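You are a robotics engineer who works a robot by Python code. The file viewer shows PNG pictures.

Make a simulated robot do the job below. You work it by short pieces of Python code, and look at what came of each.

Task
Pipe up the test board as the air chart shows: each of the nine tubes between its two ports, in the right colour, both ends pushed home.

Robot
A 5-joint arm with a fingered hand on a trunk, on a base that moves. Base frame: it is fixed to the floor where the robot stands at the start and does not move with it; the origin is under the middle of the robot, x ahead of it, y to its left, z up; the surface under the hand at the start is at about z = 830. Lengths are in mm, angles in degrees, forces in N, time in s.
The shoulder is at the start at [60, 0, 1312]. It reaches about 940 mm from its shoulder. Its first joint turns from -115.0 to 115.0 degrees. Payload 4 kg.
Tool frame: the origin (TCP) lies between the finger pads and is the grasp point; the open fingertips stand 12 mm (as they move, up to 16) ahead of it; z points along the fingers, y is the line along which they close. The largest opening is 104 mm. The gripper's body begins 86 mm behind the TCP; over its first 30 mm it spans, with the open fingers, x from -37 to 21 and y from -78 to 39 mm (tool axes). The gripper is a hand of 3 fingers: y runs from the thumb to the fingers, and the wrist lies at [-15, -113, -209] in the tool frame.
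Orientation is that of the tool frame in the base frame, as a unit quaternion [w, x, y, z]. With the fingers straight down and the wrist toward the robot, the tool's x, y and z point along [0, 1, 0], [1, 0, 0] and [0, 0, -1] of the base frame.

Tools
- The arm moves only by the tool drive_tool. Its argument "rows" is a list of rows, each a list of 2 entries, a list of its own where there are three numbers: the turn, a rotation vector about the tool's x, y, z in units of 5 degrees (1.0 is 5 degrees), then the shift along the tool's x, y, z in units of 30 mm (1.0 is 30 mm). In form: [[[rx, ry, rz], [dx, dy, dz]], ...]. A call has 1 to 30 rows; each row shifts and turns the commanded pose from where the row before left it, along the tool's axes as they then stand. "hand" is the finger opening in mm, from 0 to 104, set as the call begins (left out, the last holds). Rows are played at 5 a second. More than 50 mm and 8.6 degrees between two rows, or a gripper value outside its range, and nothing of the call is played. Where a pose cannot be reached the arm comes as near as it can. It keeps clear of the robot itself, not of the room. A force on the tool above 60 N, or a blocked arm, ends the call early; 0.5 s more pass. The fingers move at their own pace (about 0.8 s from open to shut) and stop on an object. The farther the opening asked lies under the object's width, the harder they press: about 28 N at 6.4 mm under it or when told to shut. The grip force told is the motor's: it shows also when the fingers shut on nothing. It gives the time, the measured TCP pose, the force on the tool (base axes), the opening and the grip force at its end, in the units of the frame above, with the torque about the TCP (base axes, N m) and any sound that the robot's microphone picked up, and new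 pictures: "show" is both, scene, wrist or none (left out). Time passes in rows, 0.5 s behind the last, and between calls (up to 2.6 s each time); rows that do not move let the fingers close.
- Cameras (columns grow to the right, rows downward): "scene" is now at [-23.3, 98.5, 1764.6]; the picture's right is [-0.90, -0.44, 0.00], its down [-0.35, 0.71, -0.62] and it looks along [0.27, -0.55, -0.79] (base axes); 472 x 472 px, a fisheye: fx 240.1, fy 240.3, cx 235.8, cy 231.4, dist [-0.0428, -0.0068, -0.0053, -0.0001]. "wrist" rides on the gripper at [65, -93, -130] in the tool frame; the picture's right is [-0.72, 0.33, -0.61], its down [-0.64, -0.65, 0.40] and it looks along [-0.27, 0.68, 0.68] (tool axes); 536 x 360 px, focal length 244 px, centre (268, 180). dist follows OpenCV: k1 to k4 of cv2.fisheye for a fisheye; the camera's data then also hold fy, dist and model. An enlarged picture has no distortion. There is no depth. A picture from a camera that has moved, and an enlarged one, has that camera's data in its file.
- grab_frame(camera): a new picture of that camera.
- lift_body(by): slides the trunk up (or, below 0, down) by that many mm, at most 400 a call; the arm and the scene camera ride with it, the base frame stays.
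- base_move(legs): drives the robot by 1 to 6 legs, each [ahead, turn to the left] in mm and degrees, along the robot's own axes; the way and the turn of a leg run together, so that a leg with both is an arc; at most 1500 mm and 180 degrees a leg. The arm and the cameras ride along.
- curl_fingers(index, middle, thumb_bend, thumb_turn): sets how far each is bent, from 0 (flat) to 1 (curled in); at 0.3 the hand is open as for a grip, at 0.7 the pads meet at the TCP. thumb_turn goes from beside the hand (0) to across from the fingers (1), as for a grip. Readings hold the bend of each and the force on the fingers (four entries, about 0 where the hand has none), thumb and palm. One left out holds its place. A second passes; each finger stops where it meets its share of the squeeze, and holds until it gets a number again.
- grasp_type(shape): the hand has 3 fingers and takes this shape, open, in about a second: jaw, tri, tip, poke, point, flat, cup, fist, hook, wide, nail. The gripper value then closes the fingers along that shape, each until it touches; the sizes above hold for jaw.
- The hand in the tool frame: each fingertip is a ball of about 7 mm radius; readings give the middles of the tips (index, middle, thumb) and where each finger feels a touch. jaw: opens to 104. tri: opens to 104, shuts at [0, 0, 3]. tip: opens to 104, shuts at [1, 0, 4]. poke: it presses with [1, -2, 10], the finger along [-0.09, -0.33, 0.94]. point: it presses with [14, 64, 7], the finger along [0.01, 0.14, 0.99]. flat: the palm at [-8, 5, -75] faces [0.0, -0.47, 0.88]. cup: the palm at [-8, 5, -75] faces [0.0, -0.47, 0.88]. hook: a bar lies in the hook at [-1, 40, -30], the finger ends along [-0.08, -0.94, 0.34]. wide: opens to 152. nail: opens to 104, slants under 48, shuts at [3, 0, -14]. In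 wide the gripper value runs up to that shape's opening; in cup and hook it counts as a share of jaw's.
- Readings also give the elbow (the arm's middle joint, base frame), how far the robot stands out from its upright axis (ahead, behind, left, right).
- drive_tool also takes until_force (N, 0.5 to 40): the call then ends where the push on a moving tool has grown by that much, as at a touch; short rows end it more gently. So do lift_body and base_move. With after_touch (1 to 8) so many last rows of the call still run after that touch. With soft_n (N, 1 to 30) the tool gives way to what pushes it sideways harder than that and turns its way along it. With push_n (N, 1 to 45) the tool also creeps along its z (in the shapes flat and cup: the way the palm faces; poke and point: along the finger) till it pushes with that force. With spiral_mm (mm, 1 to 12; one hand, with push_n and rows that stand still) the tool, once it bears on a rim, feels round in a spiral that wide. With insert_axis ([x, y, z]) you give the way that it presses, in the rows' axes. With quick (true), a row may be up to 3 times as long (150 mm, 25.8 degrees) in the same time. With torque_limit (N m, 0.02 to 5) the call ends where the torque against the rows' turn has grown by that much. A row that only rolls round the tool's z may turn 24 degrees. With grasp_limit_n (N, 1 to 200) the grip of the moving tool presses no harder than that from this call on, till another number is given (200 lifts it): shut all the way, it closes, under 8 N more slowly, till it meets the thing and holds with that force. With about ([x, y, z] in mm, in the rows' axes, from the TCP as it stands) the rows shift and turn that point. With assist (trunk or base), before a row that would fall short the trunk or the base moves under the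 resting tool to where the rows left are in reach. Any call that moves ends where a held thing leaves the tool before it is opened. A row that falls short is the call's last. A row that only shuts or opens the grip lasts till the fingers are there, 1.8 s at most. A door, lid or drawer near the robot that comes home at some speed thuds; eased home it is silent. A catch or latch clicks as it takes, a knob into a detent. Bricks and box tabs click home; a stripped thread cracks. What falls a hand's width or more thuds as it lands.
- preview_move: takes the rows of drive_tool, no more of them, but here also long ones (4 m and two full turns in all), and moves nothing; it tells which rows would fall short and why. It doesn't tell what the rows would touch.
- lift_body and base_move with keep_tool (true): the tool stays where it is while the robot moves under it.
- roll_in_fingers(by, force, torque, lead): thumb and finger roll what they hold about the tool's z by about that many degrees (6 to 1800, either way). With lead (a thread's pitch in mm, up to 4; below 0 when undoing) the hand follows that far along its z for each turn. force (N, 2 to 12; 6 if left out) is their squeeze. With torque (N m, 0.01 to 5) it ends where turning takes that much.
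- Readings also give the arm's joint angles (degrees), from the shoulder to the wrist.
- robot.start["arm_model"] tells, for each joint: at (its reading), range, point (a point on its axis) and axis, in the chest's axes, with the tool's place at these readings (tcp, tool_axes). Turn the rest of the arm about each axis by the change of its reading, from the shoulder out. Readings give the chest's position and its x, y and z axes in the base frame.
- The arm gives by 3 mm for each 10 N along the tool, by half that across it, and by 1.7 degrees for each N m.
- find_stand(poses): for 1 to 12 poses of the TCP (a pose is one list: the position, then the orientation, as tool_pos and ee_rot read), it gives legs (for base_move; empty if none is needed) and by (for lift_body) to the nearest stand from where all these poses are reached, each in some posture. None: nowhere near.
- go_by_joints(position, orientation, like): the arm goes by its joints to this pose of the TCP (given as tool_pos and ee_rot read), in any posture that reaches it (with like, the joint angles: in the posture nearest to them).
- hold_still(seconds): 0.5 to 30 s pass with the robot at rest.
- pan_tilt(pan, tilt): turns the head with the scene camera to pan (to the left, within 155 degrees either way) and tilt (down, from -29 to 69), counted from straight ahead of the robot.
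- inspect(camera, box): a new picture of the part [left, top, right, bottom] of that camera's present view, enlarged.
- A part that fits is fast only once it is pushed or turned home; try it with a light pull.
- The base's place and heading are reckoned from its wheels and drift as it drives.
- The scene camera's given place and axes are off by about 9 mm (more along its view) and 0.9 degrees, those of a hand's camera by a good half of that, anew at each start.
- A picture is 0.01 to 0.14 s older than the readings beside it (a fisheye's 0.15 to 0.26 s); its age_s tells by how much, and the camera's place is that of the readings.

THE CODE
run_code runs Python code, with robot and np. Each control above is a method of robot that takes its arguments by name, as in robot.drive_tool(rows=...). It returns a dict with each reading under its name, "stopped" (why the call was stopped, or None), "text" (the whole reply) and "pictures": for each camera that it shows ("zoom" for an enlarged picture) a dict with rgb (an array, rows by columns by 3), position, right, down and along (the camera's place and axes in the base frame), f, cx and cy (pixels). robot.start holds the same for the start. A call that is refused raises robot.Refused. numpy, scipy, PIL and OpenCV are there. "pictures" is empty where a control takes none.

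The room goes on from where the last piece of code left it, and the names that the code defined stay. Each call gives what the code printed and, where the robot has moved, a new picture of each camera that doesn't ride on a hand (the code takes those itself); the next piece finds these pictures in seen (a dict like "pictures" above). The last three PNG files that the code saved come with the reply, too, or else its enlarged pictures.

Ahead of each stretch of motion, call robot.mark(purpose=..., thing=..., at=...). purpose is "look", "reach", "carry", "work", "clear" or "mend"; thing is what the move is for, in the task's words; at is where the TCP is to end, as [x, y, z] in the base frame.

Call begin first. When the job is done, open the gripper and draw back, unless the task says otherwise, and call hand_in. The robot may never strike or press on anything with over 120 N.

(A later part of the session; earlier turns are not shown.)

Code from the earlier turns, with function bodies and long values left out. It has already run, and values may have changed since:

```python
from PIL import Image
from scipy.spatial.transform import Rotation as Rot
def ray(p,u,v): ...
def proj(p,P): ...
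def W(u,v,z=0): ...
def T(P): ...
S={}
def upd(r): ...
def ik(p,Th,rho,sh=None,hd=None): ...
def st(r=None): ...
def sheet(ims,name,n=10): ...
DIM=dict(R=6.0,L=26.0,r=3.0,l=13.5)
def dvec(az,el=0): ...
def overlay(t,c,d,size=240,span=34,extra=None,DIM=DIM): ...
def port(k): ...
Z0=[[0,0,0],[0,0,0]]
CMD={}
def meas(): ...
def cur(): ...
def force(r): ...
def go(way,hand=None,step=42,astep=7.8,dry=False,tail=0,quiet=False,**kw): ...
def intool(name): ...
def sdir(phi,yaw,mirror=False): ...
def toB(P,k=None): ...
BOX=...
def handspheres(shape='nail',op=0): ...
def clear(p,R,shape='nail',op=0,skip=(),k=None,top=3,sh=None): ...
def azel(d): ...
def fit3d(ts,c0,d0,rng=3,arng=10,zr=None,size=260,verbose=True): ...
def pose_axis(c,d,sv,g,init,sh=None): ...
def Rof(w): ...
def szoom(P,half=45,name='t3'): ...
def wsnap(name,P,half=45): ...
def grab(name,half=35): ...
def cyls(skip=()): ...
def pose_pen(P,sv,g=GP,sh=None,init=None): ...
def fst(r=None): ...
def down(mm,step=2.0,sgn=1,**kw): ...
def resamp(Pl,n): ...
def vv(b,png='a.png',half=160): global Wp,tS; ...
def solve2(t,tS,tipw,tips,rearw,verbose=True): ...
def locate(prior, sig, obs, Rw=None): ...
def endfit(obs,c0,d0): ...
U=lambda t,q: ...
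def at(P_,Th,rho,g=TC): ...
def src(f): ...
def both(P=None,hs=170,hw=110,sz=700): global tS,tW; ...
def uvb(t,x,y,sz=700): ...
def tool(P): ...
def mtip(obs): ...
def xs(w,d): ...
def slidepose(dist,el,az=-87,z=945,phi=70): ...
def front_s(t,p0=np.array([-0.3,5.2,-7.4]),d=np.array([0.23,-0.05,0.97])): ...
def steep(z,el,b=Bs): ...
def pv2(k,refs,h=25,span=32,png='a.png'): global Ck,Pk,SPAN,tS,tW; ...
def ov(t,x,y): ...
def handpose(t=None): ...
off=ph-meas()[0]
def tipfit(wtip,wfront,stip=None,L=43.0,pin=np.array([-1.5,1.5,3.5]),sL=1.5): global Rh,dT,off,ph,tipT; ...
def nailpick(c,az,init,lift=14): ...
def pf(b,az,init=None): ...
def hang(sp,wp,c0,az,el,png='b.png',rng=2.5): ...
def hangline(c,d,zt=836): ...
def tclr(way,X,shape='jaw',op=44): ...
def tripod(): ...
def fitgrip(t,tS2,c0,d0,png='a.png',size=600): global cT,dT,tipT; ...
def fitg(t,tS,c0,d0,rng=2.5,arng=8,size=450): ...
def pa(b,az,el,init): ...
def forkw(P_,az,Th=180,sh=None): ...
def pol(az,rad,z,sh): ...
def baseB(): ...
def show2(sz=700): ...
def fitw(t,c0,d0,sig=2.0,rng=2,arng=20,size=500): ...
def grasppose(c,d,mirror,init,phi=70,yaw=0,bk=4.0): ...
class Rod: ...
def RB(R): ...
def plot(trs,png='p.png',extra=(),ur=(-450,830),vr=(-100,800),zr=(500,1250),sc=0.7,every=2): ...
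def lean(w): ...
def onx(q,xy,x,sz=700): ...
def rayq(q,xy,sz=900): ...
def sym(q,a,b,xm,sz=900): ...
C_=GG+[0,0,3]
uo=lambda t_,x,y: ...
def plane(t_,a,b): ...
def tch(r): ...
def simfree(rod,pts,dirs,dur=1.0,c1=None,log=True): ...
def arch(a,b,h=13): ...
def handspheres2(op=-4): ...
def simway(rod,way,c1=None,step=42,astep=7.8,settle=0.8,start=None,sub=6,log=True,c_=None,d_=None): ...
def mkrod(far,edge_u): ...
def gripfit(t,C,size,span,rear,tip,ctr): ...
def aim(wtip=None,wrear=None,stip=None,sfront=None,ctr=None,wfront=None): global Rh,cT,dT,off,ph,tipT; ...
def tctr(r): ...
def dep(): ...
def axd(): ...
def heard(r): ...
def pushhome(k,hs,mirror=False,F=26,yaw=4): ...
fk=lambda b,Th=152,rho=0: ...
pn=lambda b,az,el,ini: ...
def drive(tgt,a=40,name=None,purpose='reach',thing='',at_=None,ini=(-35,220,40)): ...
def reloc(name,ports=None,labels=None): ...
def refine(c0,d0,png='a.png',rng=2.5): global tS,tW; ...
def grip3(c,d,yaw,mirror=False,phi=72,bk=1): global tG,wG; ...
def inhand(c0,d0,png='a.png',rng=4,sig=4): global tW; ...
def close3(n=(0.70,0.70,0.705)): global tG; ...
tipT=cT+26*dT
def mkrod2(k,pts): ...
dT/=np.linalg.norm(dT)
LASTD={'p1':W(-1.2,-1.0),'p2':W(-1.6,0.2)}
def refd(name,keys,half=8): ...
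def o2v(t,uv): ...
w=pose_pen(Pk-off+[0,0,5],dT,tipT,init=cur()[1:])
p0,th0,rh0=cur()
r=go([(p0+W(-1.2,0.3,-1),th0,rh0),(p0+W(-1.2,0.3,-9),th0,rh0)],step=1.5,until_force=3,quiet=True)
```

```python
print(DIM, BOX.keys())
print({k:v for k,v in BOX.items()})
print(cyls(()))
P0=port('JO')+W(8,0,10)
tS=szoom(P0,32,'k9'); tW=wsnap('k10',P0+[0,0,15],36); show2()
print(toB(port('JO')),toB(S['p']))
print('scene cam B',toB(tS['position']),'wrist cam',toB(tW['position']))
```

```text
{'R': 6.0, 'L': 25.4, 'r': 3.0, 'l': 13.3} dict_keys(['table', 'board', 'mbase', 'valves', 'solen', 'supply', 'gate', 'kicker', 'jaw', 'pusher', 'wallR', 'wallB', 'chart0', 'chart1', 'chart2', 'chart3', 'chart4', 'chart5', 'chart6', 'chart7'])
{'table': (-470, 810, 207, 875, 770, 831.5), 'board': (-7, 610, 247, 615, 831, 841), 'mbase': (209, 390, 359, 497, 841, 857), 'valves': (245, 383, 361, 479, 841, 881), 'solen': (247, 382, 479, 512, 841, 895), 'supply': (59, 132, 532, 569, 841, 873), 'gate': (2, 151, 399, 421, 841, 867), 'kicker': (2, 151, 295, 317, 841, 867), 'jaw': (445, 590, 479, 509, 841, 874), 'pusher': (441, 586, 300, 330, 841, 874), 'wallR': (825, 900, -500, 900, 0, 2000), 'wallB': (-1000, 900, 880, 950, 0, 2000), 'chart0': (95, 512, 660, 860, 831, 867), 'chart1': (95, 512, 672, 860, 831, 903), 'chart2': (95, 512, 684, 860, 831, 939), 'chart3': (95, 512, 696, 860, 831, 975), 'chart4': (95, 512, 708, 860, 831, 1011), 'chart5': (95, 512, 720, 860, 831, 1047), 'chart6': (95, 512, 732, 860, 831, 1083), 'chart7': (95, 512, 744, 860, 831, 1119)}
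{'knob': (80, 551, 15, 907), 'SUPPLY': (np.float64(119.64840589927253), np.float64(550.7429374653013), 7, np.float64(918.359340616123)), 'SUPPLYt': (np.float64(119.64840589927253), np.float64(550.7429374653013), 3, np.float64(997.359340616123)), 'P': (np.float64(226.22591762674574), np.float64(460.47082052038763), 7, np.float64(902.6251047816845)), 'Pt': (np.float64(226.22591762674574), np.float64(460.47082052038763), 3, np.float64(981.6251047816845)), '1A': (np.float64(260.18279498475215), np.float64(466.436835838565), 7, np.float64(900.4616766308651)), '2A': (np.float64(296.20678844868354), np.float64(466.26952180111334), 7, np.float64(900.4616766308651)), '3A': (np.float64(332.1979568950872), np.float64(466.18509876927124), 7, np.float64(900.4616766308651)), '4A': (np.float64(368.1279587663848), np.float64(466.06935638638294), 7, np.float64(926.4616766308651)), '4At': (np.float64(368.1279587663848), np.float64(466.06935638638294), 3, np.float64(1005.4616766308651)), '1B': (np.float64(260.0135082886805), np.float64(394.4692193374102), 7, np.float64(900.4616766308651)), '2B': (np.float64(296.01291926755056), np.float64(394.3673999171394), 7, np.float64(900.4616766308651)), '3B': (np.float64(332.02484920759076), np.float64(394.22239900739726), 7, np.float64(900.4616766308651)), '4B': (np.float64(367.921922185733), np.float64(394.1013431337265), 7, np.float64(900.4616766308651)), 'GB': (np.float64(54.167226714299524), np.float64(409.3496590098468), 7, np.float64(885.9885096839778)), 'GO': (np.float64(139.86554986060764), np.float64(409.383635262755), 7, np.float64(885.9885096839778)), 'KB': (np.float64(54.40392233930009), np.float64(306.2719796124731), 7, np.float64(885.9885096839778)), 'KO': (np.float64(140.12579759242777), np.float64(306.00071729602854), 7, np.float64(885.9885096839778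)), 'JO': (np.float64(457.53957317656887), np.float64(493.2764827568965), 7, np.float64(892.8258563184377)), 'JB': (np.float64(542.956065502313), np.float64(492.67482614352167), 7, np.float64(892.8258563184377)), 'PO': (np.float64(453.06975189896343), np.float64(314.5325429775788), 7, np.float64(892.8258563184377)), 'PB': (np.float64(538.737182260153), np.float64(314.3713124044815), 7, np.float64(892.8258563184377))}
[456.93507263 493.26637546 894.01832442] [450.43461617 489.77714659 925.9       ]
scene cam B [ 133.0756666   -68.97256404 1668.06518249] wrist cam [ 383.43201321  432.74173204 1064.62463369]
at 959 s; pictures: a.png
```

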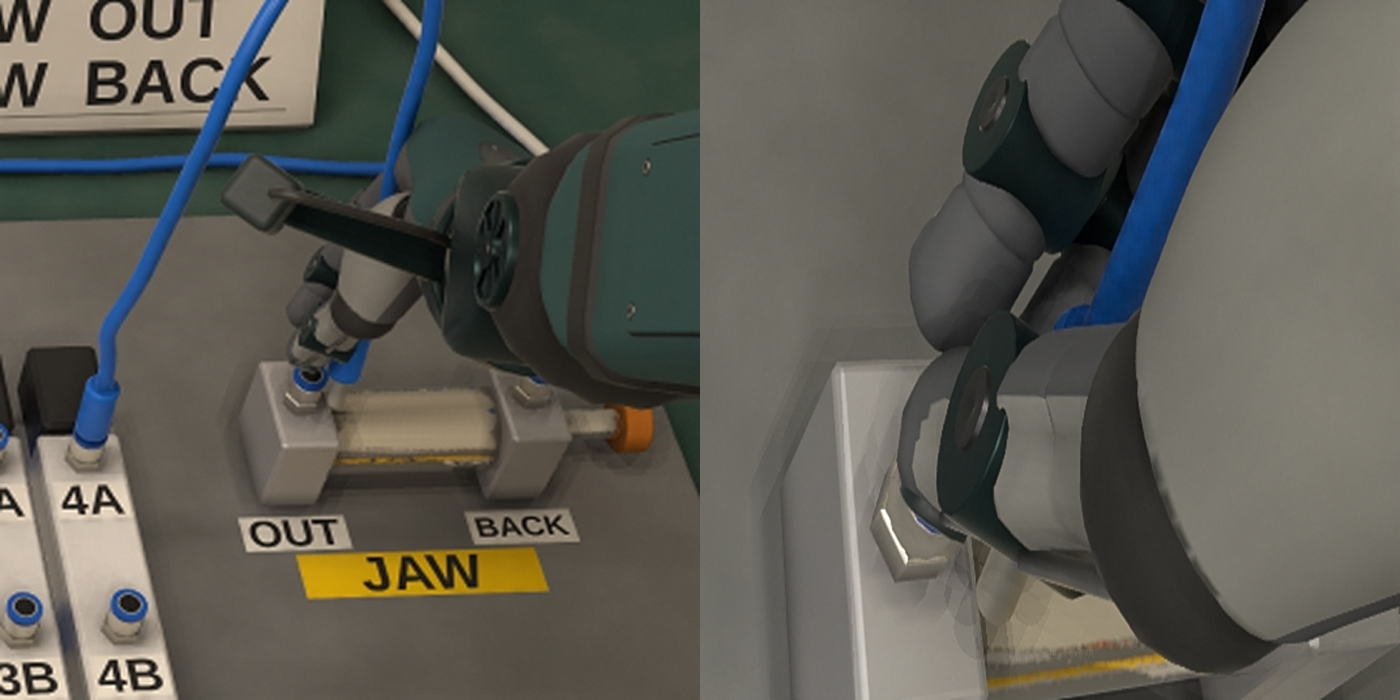

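```python
obs=[(tS,uvb(tS,334,404),26,0.7),(tS,uvb(tS,345,373),12.7,0.7),(tW,uvb(tW,992-700,612),26,0.5),(tW,uvb(tW,1102-700,332),-12.7,1.0)]
c,d=endfit(obs,port('JO')+W(12,0,10),dvec(0,-80))
print('tool',tool(c).round(1),(meas()[1].T@d).round(2),'tip tool',tool(c+26*d).round(1),'rear',tool(c-12.7*d).round(1))
# port in each camera
print('port in scene',proj(tS,port('JO'))*700/tS['rgb'].shape[1],'wrist',proj(tW,port('JO'))*700/tW['rgb'].shape[1])
sheet([overlay(x,c,d,700,40,extra=[(port('JO'),4.3)]) for x in (tS,tW)],'a.png',2)
```

```text
B [461.6 486.1 922.1] az,el [-112.  -68.] tip [458.4 476.7 898.1] cost 0.9
tool [-11.8   3.    0.2] [-0.36 -0.35  0.87] tip tool [-21.   -6.2  22.7] rear [ -7.2   7.5 -10.7]
port in scene [316.24688082 374.51989628] wrist [256.9232488  312.76668261]
at 959 s; pictures: a.png
```

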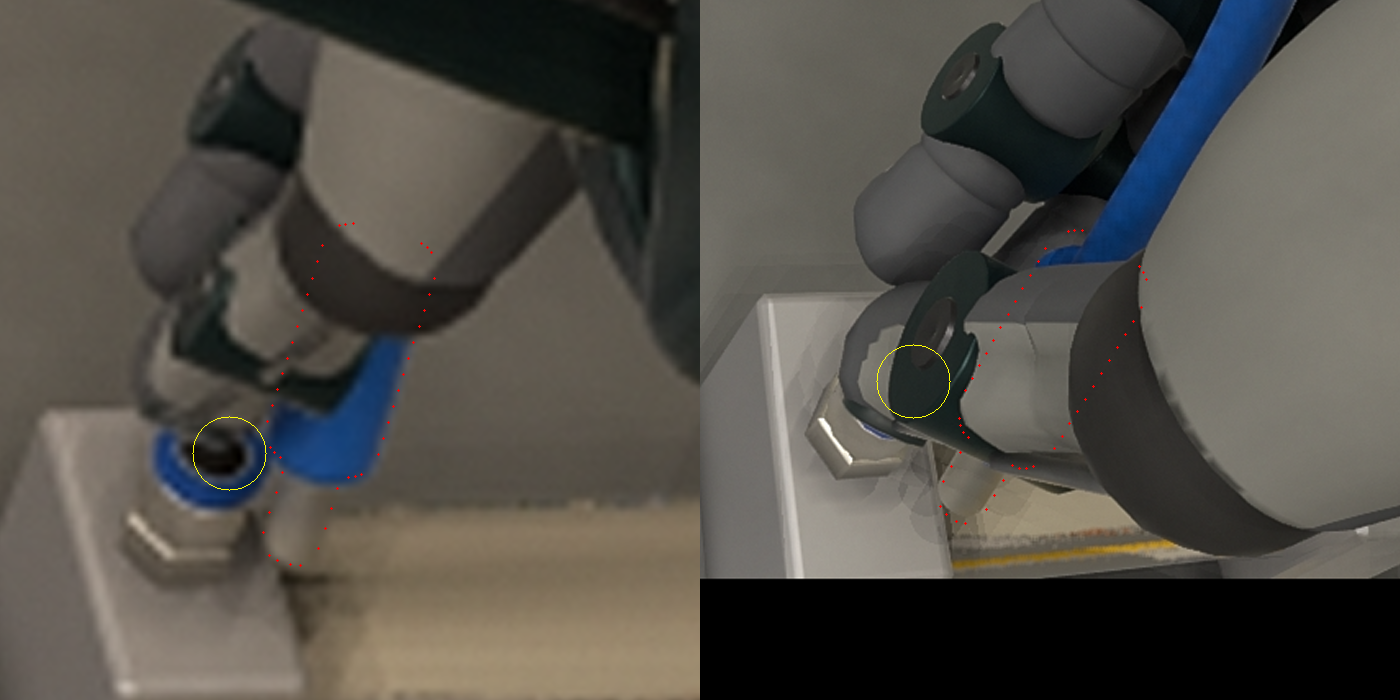

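```python
Pk=port('JO')
wsnap('p1',Pk+W(10,0,15),54); szoom(Pk+W(10,0,15),54,'p2')
print(LASTD)
tW=refd('p1',['4B','3B','3A','PO','2B']); tS=refd('p2',['JO'])
print({k:T(v).round(1) for k,v in LASTD.items()})
Ck=Pk+W(8,0,10)
sheet([overlay(x,Ck,None,700,32,extra=[(Pk+[0,0,h_],0.3) for h_ in (-20,-10,0,10,20,30,40)]+[(Pk,4.3)]) for x in (tW,tS)],'a.png',2)
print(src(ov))
r=robot.grab_frame(camera='wrist'); Image.fromarray(np.asarray(r['pictures']['wrist']['rgb']).astype('uint8')).resize((1072,720),Image.BICUBIC).save('b.png')
```

```text
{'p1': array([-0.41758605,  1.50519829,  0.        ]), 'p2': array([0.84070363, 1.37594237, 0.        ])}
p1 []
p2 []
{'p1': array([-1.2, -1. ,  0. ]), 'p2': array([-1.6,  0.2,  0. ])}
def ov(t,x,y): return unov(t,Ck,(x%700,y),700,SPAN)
at 959 s; pictures: a.png, b.png
```

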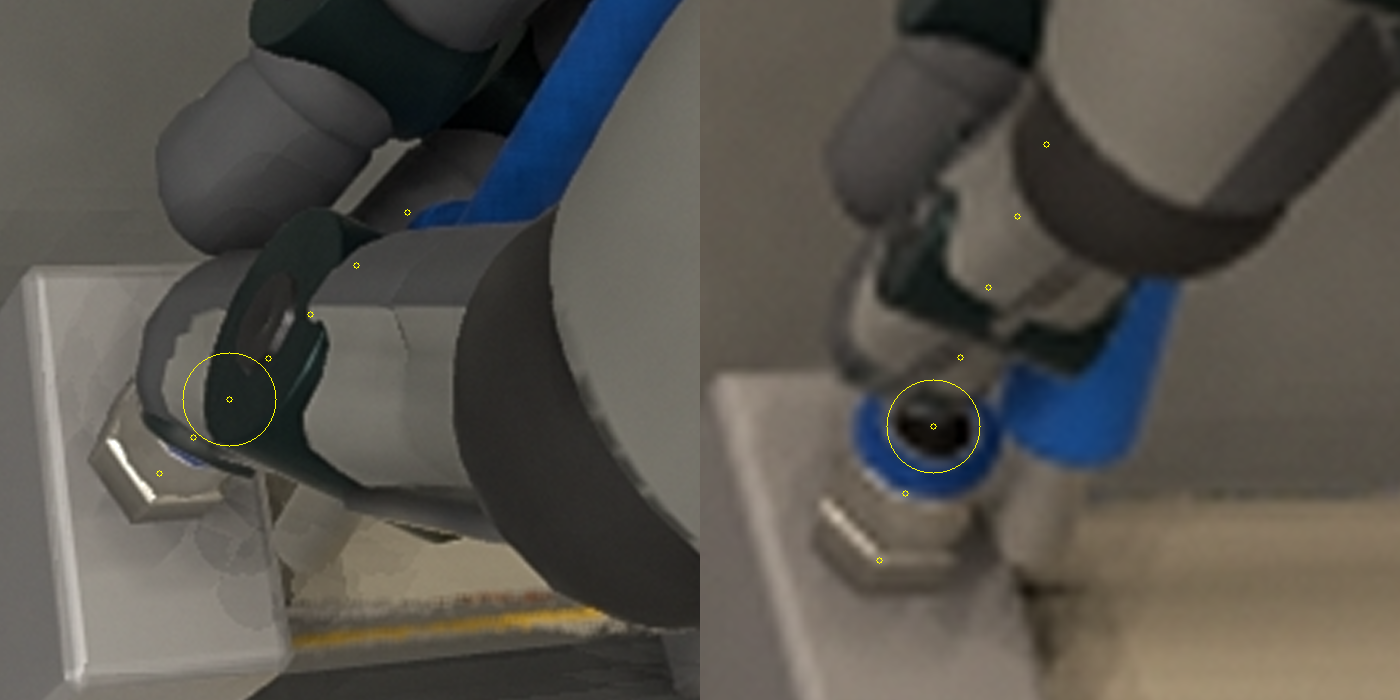

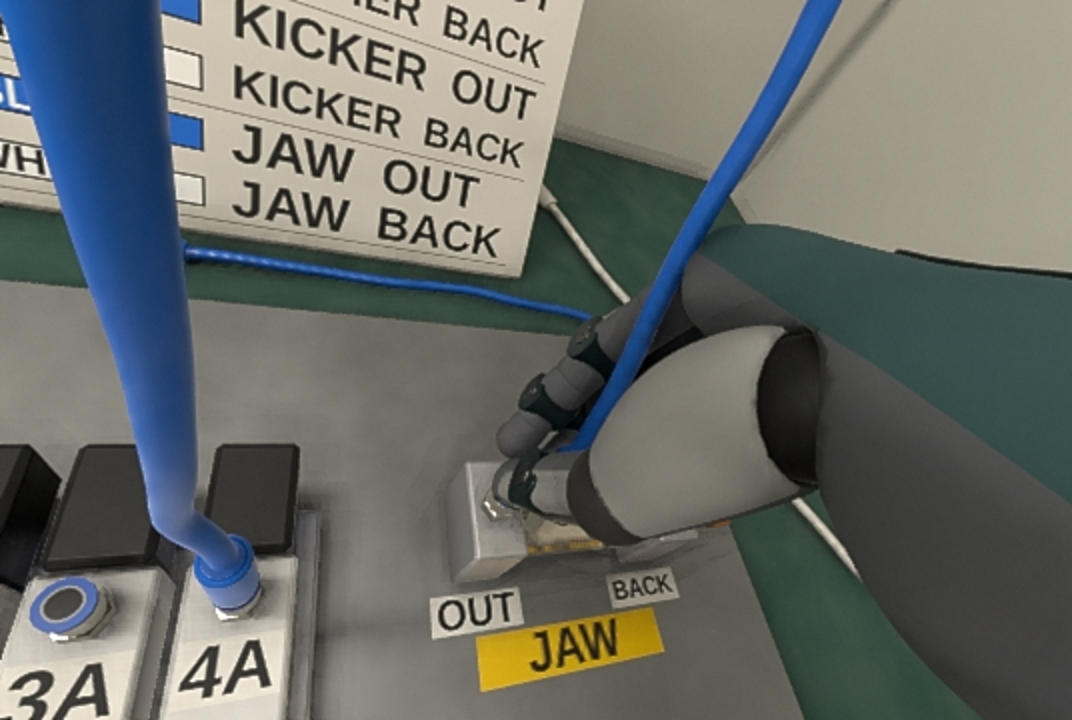

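```python
SPAN=32
obs=[(tS,ov(tS,1038,555),26,0.5),(tS,ov(tS,1074,428),12.7,0.6),(tW,ov(tW,300,552),26,0.4),(tW,ov(tW,466,243),-12.7,0.8)]
c,d=endfit(obs,port('JO')+W(12,0,10),dvec(0,-80))
ph,Rh=handpose()
tl=lambda P:(P-ph)@Rh
print('tool',tl(c).round(1),(Rh.T@d).round(2),'tip tool',tl(c+26*d).round(1),'rear',tl(c-12.7*d).round(1),'off',T(ph-meas()[0]).round(1))
for nm,F_ in zip('imt',S['fingertips']):
    v=F_-tl(c); a=Rh.T@d; print(nm,'along %.1f'%(v@a),'dist %.1f'%np.linalg.norm(v-a*(v@a)))
sheet([overlay(x,c,d,700,40,extra=[(port('JO'),4.3)]) for x in (tS,tW)],'a.png',2)
```

```text
B [464.4 488.8 916.8] az,el [-104.  -70.] tip [462.7 479.8 892.4] cost 3.8
tool [-15.3   4.2   5.1] [-0.4  -0.31  0.86] tip tool [-25.7  -3.8  27.6] rear [-10.2   8.   -5.9] off [0.7 2.8 0.3]
i along -12.3 dist 18.2
m along -3.0 dist 5.0
t along -3.7 dist 18.6
at 959 s; pictures: a.png
```

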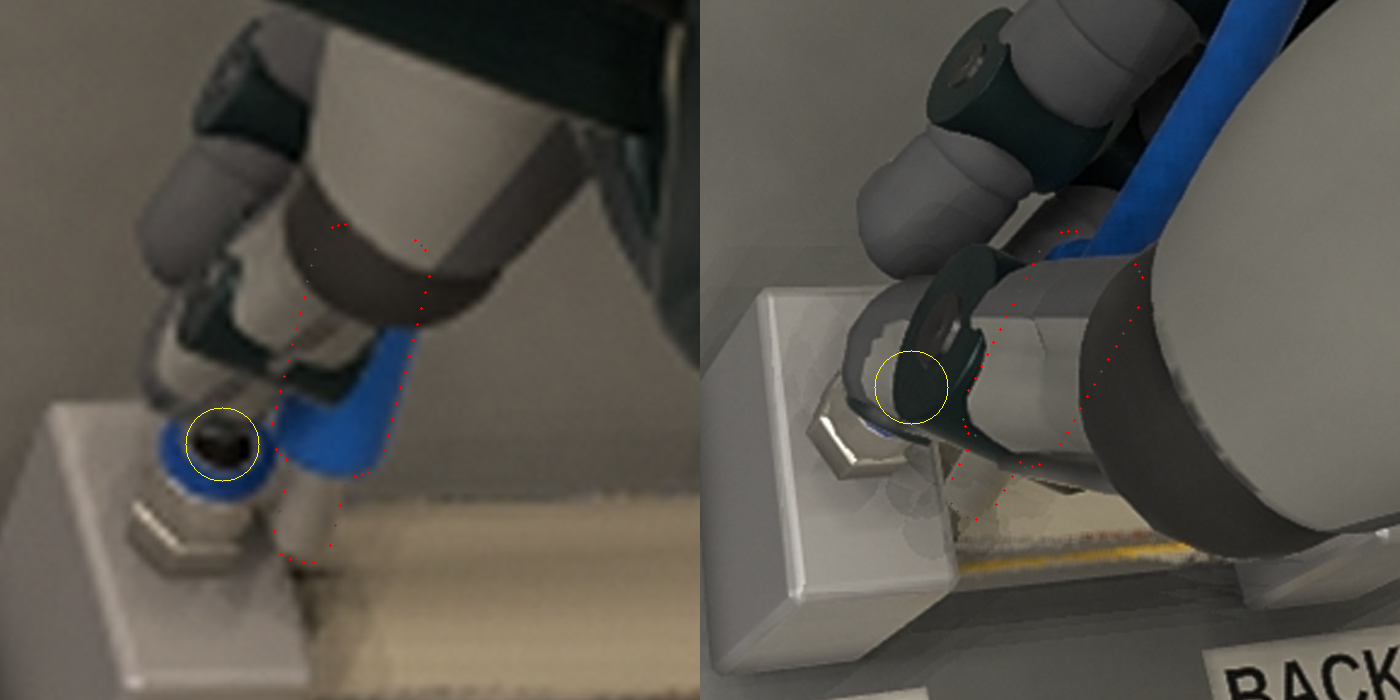

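```python
q=intool('p1'); rt=ray(q,*ov(tW,300,552)); rr=ray(q,*ov(tW,466,243)); o=q['position']
from scipy.optimize import brentq
for dr in range(158,180,2):
    Rr=o+dr*rr
    f=lambda s:np.linalg.norm(o+s*rt-Rr)-38.7
    s=brentq(f,dr,dr+60); Tp=o+s*rt; a=(Tp-Rr)/38.7; cc=Rr+12.7*a
    D=[np.linalg.norm((F_-cc)-a*((F_-cc)@a)) for F_ in S['fingertips']]
    print(dr,'c',cc.round(1),'d',a.round(2),'dist',np.round(D,1),'at z=-79',(cc+a*(-79-cc[2])/a[2]).round(1))
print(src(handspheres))
```

```text
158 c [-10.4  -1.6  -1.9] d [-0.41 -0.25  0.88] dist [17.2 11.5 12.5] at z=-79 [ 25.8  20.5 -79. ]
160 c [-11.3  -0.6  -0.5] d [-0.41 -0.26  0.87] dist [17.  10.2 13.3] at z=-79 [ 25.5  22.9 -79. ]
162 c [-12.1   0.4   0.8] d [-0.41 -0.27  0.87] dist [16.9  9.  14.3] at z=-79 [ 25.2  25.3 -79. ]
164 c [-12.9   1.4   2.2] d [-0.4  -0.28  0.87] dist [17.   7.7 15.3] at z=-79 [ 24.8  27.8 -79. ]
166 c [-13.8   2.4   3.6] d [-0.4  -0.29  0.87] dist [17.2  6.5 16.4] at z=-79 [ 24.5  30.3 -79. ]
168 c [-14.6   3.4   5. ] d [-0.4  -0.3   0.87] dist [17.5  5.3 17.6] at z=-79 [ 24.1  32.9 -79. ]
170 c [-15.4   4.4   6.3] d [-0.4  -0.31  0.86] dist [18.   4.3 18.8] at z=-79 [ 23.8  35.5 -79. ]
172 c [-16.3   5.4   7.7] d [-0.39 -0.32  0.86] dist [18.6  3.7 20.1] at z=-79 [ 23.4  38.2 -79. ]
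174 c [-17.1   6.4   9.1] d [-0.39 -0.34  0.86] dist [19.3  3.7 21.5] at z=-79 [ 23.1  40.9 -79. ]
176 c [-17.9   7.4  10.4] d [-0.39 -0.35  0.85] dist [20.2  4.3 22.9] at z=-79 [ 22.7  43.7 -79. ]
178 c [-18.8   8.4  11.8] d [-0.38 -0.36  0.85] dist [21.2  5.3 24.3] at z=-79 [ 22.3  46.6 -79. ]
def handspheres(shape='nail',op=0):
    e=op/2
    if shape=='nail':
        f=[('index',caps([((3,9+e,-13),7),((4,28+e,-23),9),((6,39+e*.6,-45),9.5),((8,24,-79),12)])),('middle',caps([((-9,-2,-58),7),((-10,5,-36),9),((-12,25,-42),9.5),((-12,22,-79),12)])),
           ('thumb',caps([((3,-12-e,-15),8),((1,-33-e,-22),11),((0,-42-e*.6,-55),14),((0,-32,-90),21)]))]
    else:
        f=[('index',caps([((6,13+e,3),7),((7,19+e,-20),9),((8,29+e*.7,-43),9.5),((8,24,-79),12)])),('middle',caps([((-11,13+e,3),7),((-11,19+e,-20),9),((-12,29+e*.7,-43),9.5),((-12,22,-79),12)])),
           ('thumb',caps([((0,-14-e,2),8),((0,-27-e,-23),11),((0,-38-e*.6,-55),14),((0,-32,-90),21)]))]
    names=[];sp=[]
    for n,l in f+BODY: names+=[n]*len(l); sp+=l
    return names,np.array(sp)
at 959 s; pictures: none, as the robot has not moved
```

```python
robot.mark(purpose='mend',thing='blue tube, second end (regrip beside JAW OUT)',at=[float(x) for x in S['p']])
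r=upd(robot.curl_fingers(middle=0.59)); fst(r)
C_=np.array([-5,0,2.]) if 'C_' not in globals() else C_
print(C_)
wsnap('p1',Pk+W(10,0,15),54); szoom(Pk+W(10,0,15),54,'p2'); tW=refd('p1',[]); tS=refd('p2',[])
sheet([overlay(x,Ck,None,700,32,extra=[(Pk+[0,0,h_],0.3) for h_ in (-20,-10,0,10,20,30,40)]+[(Pk,4.3)]) for x in (tW,tS)],'a.png',2)
```

```text
t 960.1 bend [0.71, 0.59, 0.7, 1.0] tips [[6.3, 4.9, 1.1], [-11.0, 21.3, 4.3], [-0.2, -7.3, 3.4]] ff [0.1, 0.1, 0.0, 0.0] gap 0.0 grip 0.0 ('', None)
[-2.   0.   6.8]
p1 []
p2 []
at 960 s; pictures: scene, a.png
```

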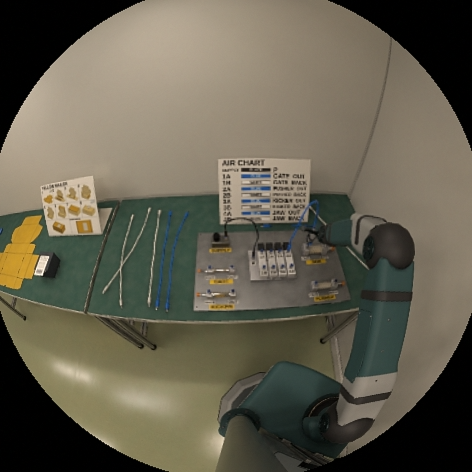

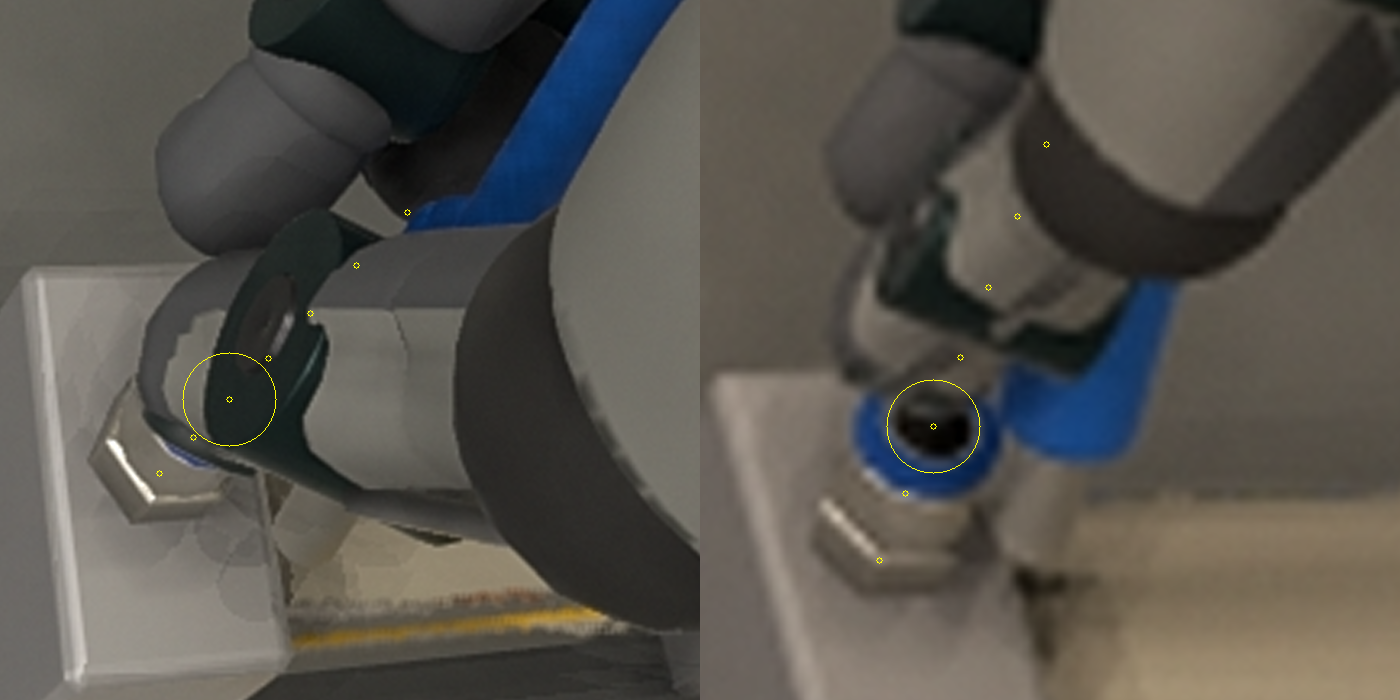

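```python
pm,Rm_=meas()
ct=np.array([-10,-2,-2.5]); dt=np.array([-0.41,-0.25,0.88]); dt/=np.linalg.norm(dt)
c=pm+Rm_@ct; d=Rm_@dt; print(toB(c),azel(d))
w=pose_axis(c,d,sdir(72,-8),np.array([-3,1.5,3.5]),cur()[1:]); print(T(w[0]-pm).round(1),w[1:],clear(w[0],Rof(w),'jaw',10))
r=upd(robot.curl_fingers(index=0.685,thumb_bend=0.69)); fst(r)
r=go([w],step=4,astep=2,grasp_limit_n=200); fst(r)
print('pred',tool(c).round(1),(meas()[1].T@d).round(2))
wsnap('p1',Pk+W(10,0,15),54); szoom(Pk+W(10,0,15),54,'p2'); tW=refd('p1',[]); tS=refd('p2',[])
sheet([overlay(x,Ck,None,700,32,extra=[(Pk+[0,0,h_],0.3) for h_ in (-20,-10,0,10,20,30,40)]+[(Pk,4.3)]) for x in (tW,tS)],'a.png',2)
```

```text
[458.19014892 482.44270643 925.36962912] (np.float64(-98.66289402107766), np.float64(-72.47789625264487))
[ 4.8 -7.2  3.7] (np.float64(149.4007309917608), np.float64(21.868916115284758)) [('middle-JO', 23.4), ('middle-jaw', 41.0), ('middle-JB', 62.4)]
t 961.1 bend [0.68, 0.59, 0.69, 1.0] tips [[6.6, 10.0, 3.7], [-10.7, 22.2, 4.2], [-1.0, -9.3, 2.8]] ff [0.0, 0.0, 0.1, 0.0] gap 5.4 grip 0.0 ('', None)
t 962.8 uvz [494.  463.1 929.2] Th 149.3 rho 22.2 off 0.05 F [-0.5 -0.2 -1. ] gap 5.5 grip 0.0 sh [ 353. -184. 1201.] hd 46.3 q [-29.   52.7  83.7  12.9  22.1] None
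  err [ 0.2  0.3 -0.2] 0.34 deg ff [0.1 0.  0.  0.  0.  0. ] 
t 962.8 bend [0.68, 0.59, 0.69, 1.0] tips [[6.6, 10.0, 3.7], [-10.7, 22.2, 4.2], [-1.0, -9.3, 2.8]] ff [0.1, 0.0, 0.0, 0.0] gap 5.5 grip 0.0 ('', None)
pred [-2.9  1.1  3.4] [-0.31 -0.14  0.94]
p1 []
p2 []
at 963 s; pictures: scene, a.png
```

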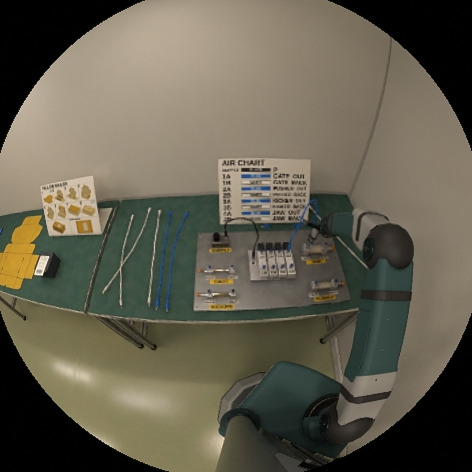

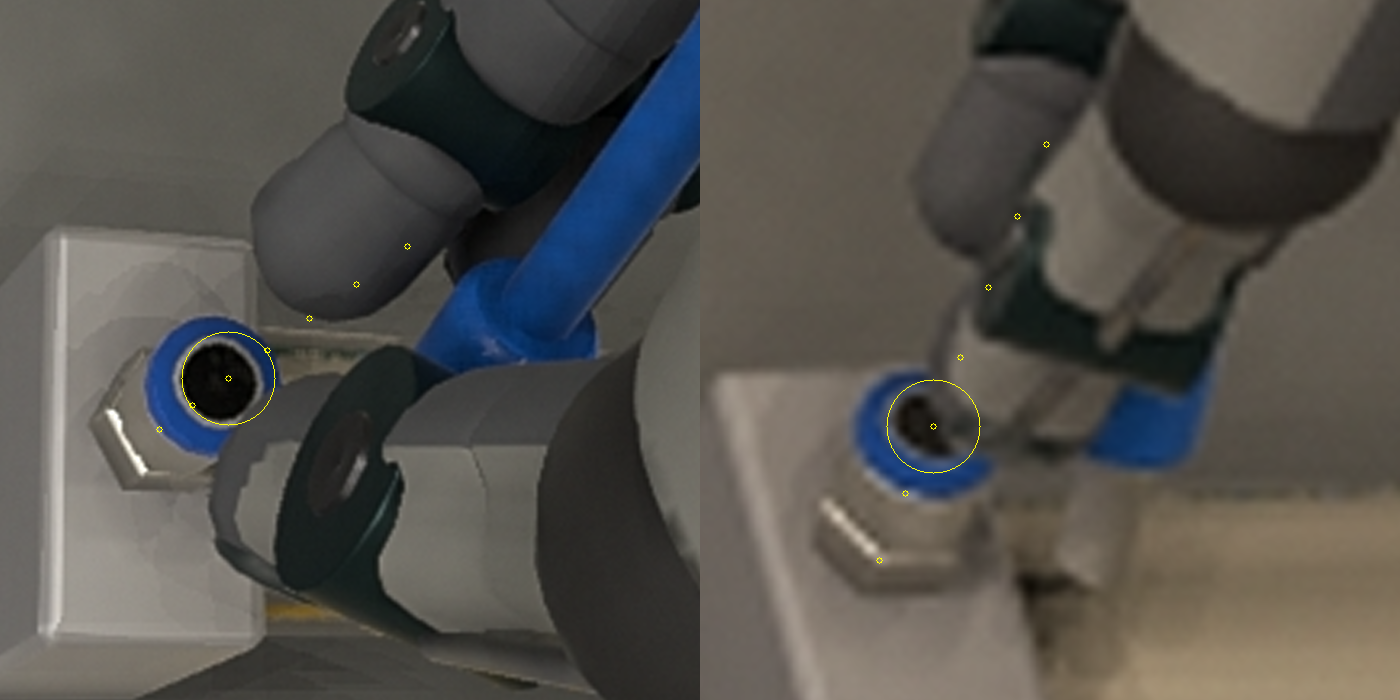

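```python
q=intool('p1'); o=q['position']
rr=ray(q,*ov(tW,533,322)); 
ph,Rh=handpose()
def offr(t,uv,X): d=ray(t,*uv); v=X-t['position']; return v-d*(v@d)
for dr in range(152,172,2):
    Rr=o+dr*rr
    # tip on scene ray
    rs=Rh.T@ray(tS,*ov(tS,1087,567)); os_=(tS['position']-ph)@Rh
    s0=(Rr-os_)@rs; f=lambda s:np.linalg.norm(os_+s*rs-Rr)-38.7
    s=brentq(f,s0,s0+80); Tp=os_+s*rs; a=(Tp-Rr)/38.7; cc=Rr+12.7*a
    D=[np.linalg.norm((F_-cc)-a*((F_-cc)@a)) for F_ in S['fingertips']]
    print(dr,'c',cc.round(1),'d',a.round(2),'dist',np.round(D,1),'at z=-79',(cc+a*(-79-cc[2])/a[2]).round(1))
t=grab('g2',40)
sheet([overlay(t,np.array([-4.8,2.5,3.]),sdir(72,-8),700,40),overlay(t,np.array([-9,1,0.]),sdir(68,-10),700,40)],'a.png',2)
```

```text
152 c [-5.3 -5.2 -5.9] d [-0.38 -0.35  0.86] dist [21.6 29.7  7.7] at z=-79 [ 26.8  24.8 -79. ]
154 c [-6.1 -3.7 -4.3] d [-0.37 -0.32  0.87] dist [20.2 27.7  8.3] at z=-79 [ 25.4  24.  -79. ]
156 c [-6.8 -2.2 -2.8] d [-0.36 -0.3   0.89] dist [19.  25.7  9.5] at z=-79 [ 24.   23.3 -79. ]
158 c [-7.5 -0.8 -1.2] d [-0.35 -0.27  0.9 ] dist [18.1 23.8 10.8] at z=-79 [ 22.6  22.8 -79. ]
160 c [-8.2  0.7  0.3] d [-0.34 -0.25  0.91] dist [17.3 22.  12.3] at z=-79 [ 21.2  22.4 -79. ]
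162 c [-8.9  2.1  1.9] d [-0.33 -0.23  0.92] dist [16.7 20.2 13.9] at z=-79 [ 19.8  22.1 -79. ]
164 c [-9.6  3.5  3.4] d [-0.31 -0.21  0.93] dist [16.3 18.5 15.4] at z=-79 [ 18.4  21.8 -79. ]
166 c [-10.3   4.9   4.9] d [-0.3  -0.18  0.93] dist [16.1 16.9 17. ] at z=-79 [ 16.9  21.5 -79. ]
168 c [-11.    6.3   6.4] d [-0.29 -0.17  0.94] dist [16.2 15.3 18.5] at z=-79 [ 15.5  21.3 -79. ]
170 c [-11.7   7.7   7.9] d [-0.28 -0.15  0.95] dist [16.4 13.8 20. ] at z=-79 [ 14.   21.2 -79. ]
at 963 s; pictures: a.png
```

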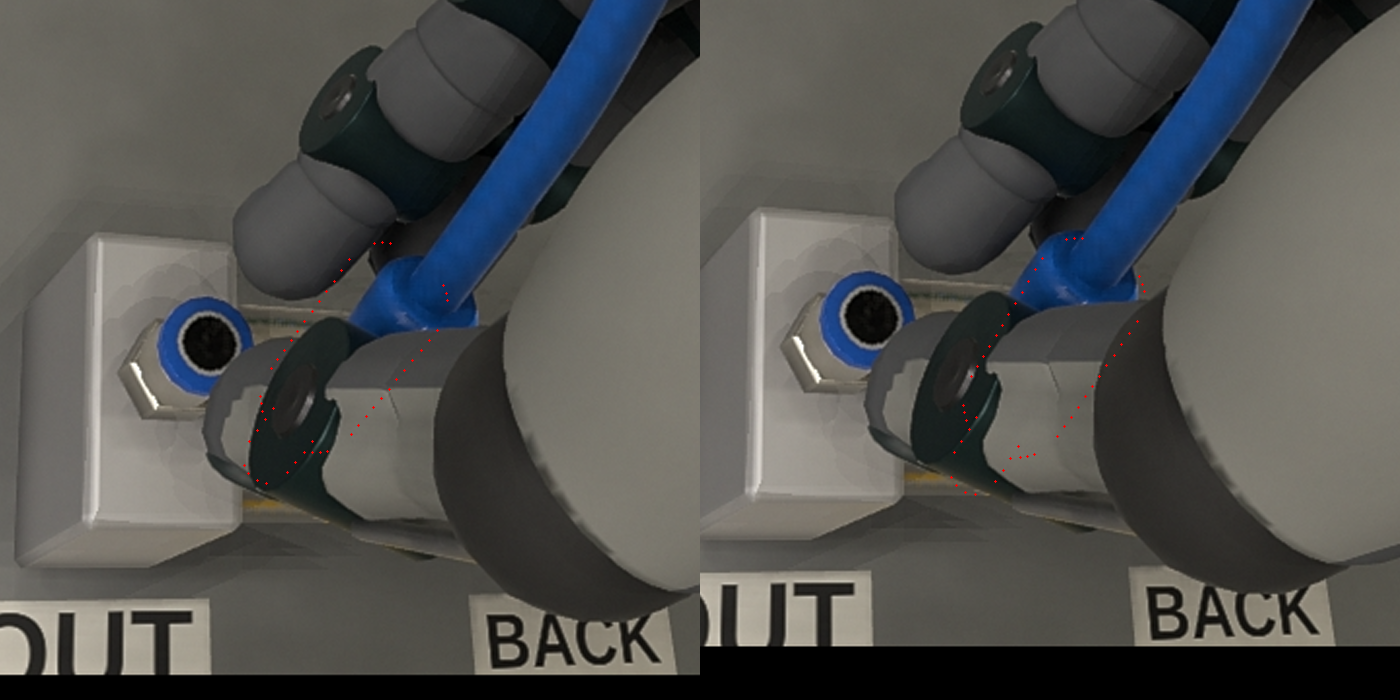

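```python
pm,Rm_=meas()
def turn_about(Pt,rv):
    pm,Rm_=CMD['p'],CMD['R']; Pw=pm+Rm_@Pt; R2=Rm_@Rot.from_rotvec(np.radians(rv)).as_matrix()
    sv=Rm_.T@np.array([0,0,-1.]); dn=R2@sv
    return pose_axis(Pw,dn,sv,Pt,cur()[1:])
Kn=np.array([20,22,-79.]); c=pm+Rm_@np.array([-8.5,1,0.5])
w=turn_about(Kn,[2,-4.5,0]); print(T(w[0]-pm).round(1),w[1:],'pred',((c-w[0])@Rof(w)).round(1))
r=go([w],step=4,astep=2); fst(r)
t=grab('g2',40); tS=szoom(S['p'],40,'k12')
sheet([overlay(t,np.array([-4.8,2.5,1.]),sdir(72,-12),700,40),overlay(tS,S['p'],None,700,40)],'a.png',2)
```

```text
[ 6.7 -6.7  2.1] (np.float64(152.689071845505), np.float64(14.861010469642052)) pred [0.3 3.6 3.8]
t 964.3 uvz [501.6 457.4 930.6] Th 152.4 rho 14.8 off -0.04 F [-0.2  0.6 -0.5] gap 5.5 grip 0.0 sh [ 353. -184. 1201.] hd 46.3 q [-28.6  53.3  80.9  18.4  14.7] None
  err [ 0.6  0.4 -1. ] 0.19 deg ff [0.  0.  0.  0.  0.  0.1] 
t 964.3 bend [0.68, 0.59, 0.69, 1.0] tips [[6.6, 10.0, 3.7], [-10.7, 22.2, 4.2], [-1.0, -9.3, 2.8]] ff [0.0, 0.0, 0.0, 0.1] gap 5.5 grip 0.0 ('', None)
at 964 s; pictures: scene, a.png
```

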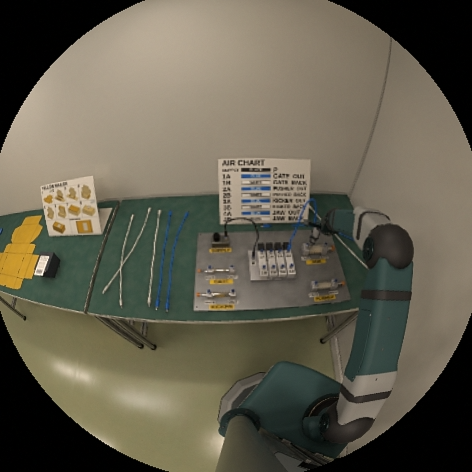

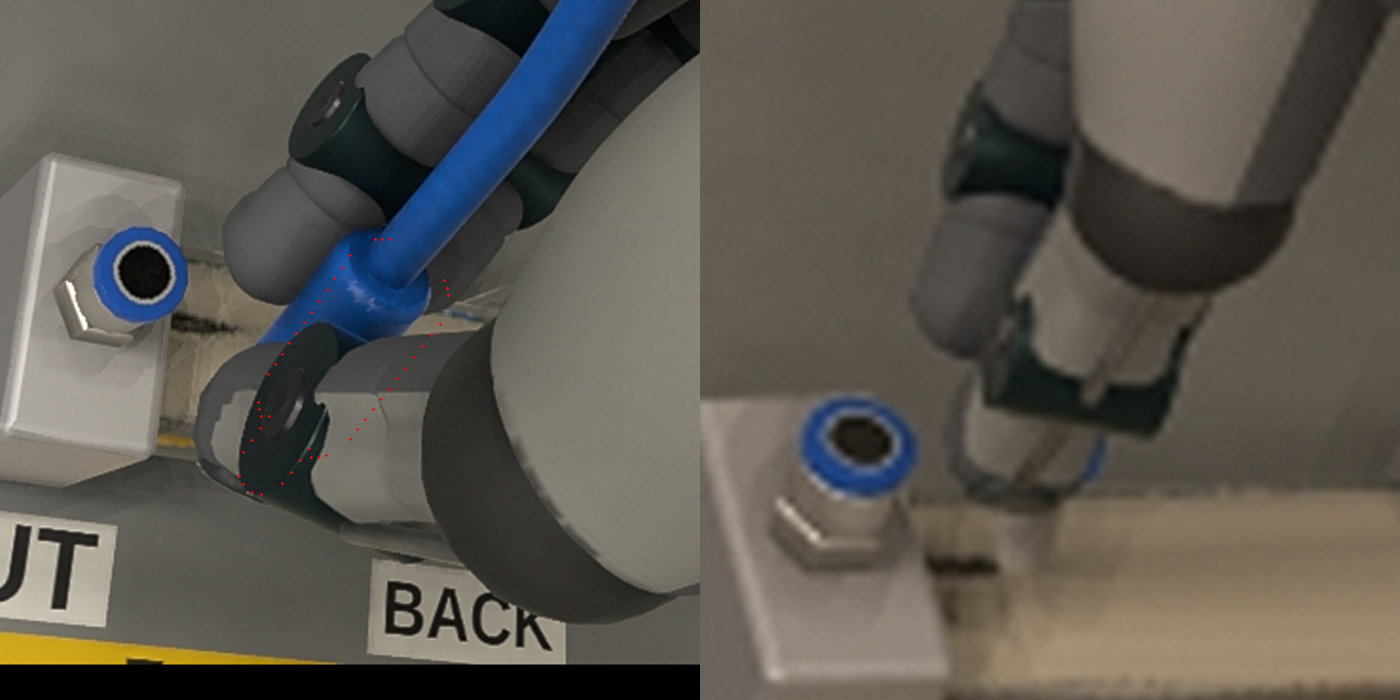

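```python
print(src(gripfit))
cc,dd,sc,im=fitw(t,np.array([-3,2.5,3.5]),sdir(72,-6),sig=2,rng=3,arng=8); print(cc.round(1),dd.round(2),sc)
for F_ in S['fingertips']: v=F_-cc; print(round(v@dd,1),np.linalg.norm(v-dd*(v@dd)).round(1))
r=upd(robot.curl_fingers(index=0.70,middle=0.69,thumb_bend=0.705)); tch(r); a=grab('g2',32)
for i in range(2): r=upd(robot.hold_still(seconds=1.0)); tch(r)
tG=grab('g3',32); sheet([im]+[overlay(x,C_,None,500,30) for x in (a,tG)],'a.png',3)
```

```text
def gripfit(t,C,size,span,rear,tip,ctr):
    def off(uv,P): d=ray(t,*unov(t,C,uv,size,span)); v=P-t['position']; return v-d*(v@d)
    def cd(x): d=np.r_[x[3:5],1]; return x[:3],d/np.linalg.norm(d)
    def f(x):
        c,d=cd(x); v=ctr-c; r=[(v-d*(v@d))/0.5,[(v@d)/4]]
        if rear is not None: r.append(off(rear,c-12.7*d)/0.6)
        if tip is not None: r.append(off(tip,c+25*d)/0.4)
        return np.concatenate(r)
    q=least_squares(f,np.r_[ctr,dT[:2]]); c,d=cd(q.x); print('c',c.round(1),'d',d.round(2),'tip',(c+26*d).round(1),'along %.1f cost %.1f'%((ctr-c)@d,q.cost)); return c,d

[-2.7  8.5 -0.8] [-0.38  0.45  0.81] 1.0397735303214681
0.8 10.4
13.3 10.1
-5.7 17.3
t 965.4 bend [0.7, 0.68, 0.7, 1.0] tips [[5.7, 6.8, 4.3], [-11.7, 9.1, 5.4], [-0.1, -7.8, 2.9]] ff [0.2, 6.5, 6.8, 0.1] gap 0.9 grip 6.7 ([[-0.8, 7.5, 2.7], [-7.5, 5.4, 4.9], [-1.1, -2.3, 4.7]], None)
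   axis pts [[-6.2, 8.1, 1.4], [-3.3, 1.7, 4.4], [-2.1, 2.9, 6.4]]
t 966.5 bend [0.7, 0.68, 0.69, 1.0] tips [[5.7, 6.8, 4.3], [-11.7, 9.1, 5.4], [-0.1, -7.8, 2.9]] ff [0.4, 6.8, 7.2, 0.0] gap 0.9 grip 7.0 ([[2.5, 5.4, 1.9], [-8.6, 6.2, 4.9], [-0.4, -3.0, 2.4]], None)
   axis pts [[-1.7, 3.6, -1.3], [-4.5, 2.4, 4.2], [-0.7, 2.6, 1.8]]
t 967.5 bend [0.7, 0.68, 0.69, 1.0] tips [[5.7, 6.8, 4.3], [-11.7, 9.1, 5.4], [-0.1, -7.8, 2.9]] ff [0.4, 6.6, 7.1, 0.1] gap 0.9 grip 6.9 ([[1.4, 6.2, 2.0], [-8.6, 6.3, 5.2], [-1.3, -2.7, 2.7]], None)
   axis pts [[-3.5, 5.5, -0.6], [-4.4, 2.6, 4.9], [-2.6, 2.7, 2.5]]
at 968 s; pictures: scene, a.png
```

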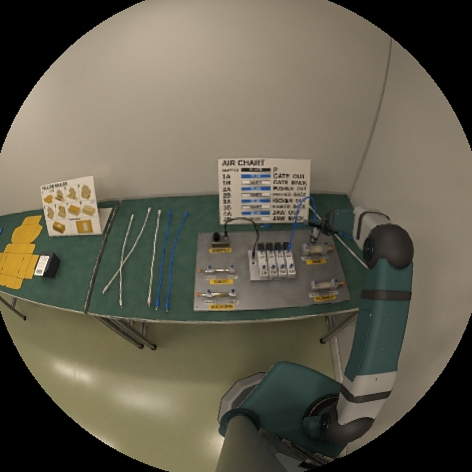

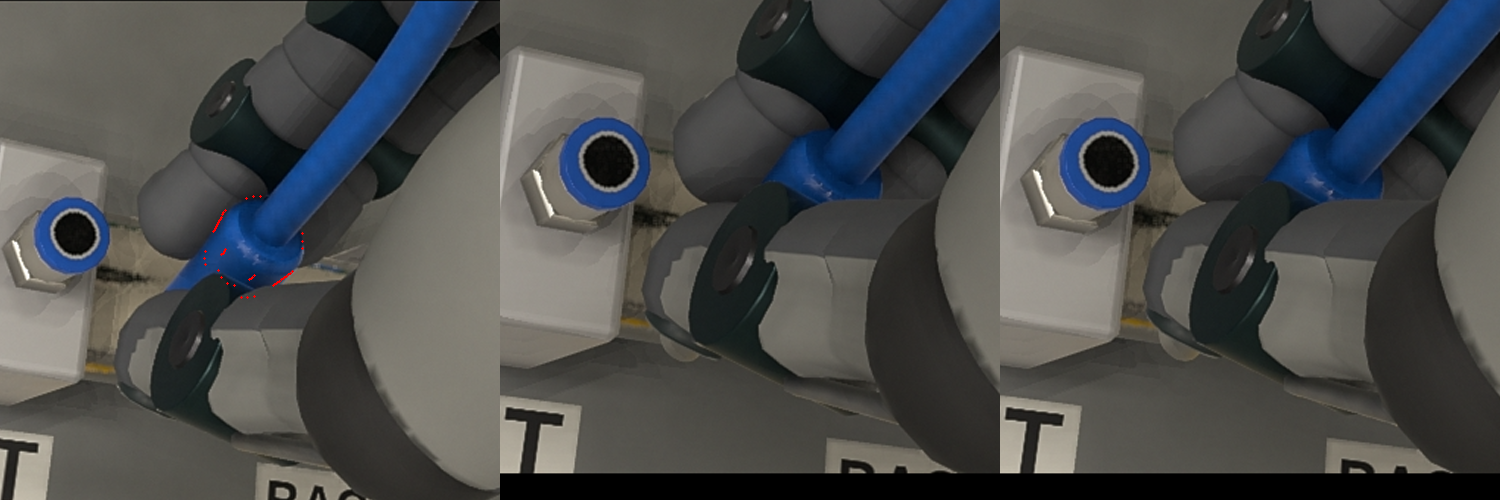

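```python
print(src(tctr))
CTR=np.array([-3.2,2.2,3.8])
cT,dT=gripfit(tG,C_,500,30,(331,168),(180,341),CTR); tipT=cT+26*dT
print('lean now',T(meas()[1]@dT).round(2))
Pk=port('JO')
w=pose_pen(Pk-off+[0,0,10],dT,tipT,init=cur()[1:]); print(T(w[0]-meas()[0]).round(1),w[1:],clear(w[0],Rof(w),'jaw',0,skip=('JO',)),ik(*w).round(0), T(off))
print('tip now',T(meas()[0]+off+meas()[1]@tipT-Pk).round(1))
sheet([overlay(tG,cT,dT,600,34)],'a.png',1)
```

```text
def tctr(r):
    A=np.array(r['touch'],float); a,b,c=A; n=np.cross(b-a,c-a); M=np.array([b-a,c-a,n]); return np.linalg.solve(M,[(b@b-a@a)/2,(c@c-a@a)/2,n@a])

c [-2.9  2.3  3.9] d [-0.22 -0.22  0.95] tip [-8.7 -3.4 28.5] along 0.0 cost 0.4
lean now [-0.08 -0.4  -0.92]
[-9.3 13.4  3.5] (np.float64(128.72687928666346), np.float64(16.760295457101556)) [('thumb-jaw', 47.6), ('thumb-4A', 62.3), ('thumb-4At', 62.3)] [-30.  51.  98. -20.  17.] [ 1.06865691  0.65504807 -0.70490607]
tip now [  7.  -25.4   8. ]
at 968 s; pictures: a.png
```

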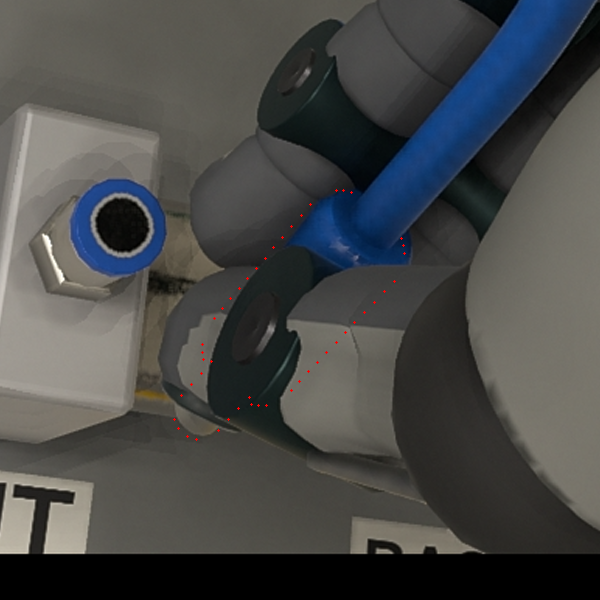

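```python
robot.mark(purpose='carry',thing='blue tube, second end, to JAW OUT',at=[float(x) for x in Pk+[0,0,20]])
w=pose_pen(Pk-off+W(-1,0,9),dT,tipT,init=cur()[1:])
r=go([w],step=4,astep=3.5); tch(r)
pv2('JO',['JO'],h=12)
```

```text
t 969.6 uvz [489.5 469.1 934.9] Th 128.9 rho 16.8 off -0.08 F [-0.2  1.  -0.2] gap 0.8 grip 6.9 sh [ 353. -184. 1201.] hd 46.3 q [-29.8  50.3  98.2 -19.8  16.8] None
  err [-0.9 -0.8  1.8] 0.08 deg ff [0.3 6.7 0.  0.  7.  0.1] [[2.1, 7.1, 1.4], [-7.3, 5.7, 4.9], [-0.6, -1.6, 3.5]]
t 969.6 bend [0.7, 0.68, 0.69, 1.0] tips [[5.7, 6.8, 4.3], [-11.7, 9.1, 5.4], [-0.1, -7.8, 2.9]] ff [0.3, 6.7, 7.0, 0.1] gap 0.8 grip 6.9 ([[2.1, 7.1, 1.4], [-7.3, 5.7, 4.9], [-0.6, -1.6, 3.5]], None)
   axis pts [[-2.3, 7.5, -2.1], [-2.9, 2.3, 4.4], [-1.0, 4.0, 4.0]]
p1 [[-1.5, -1.5]]
p2 [[-1.6, 0.2]]
at 970 s; pictures: scene, a.png
```

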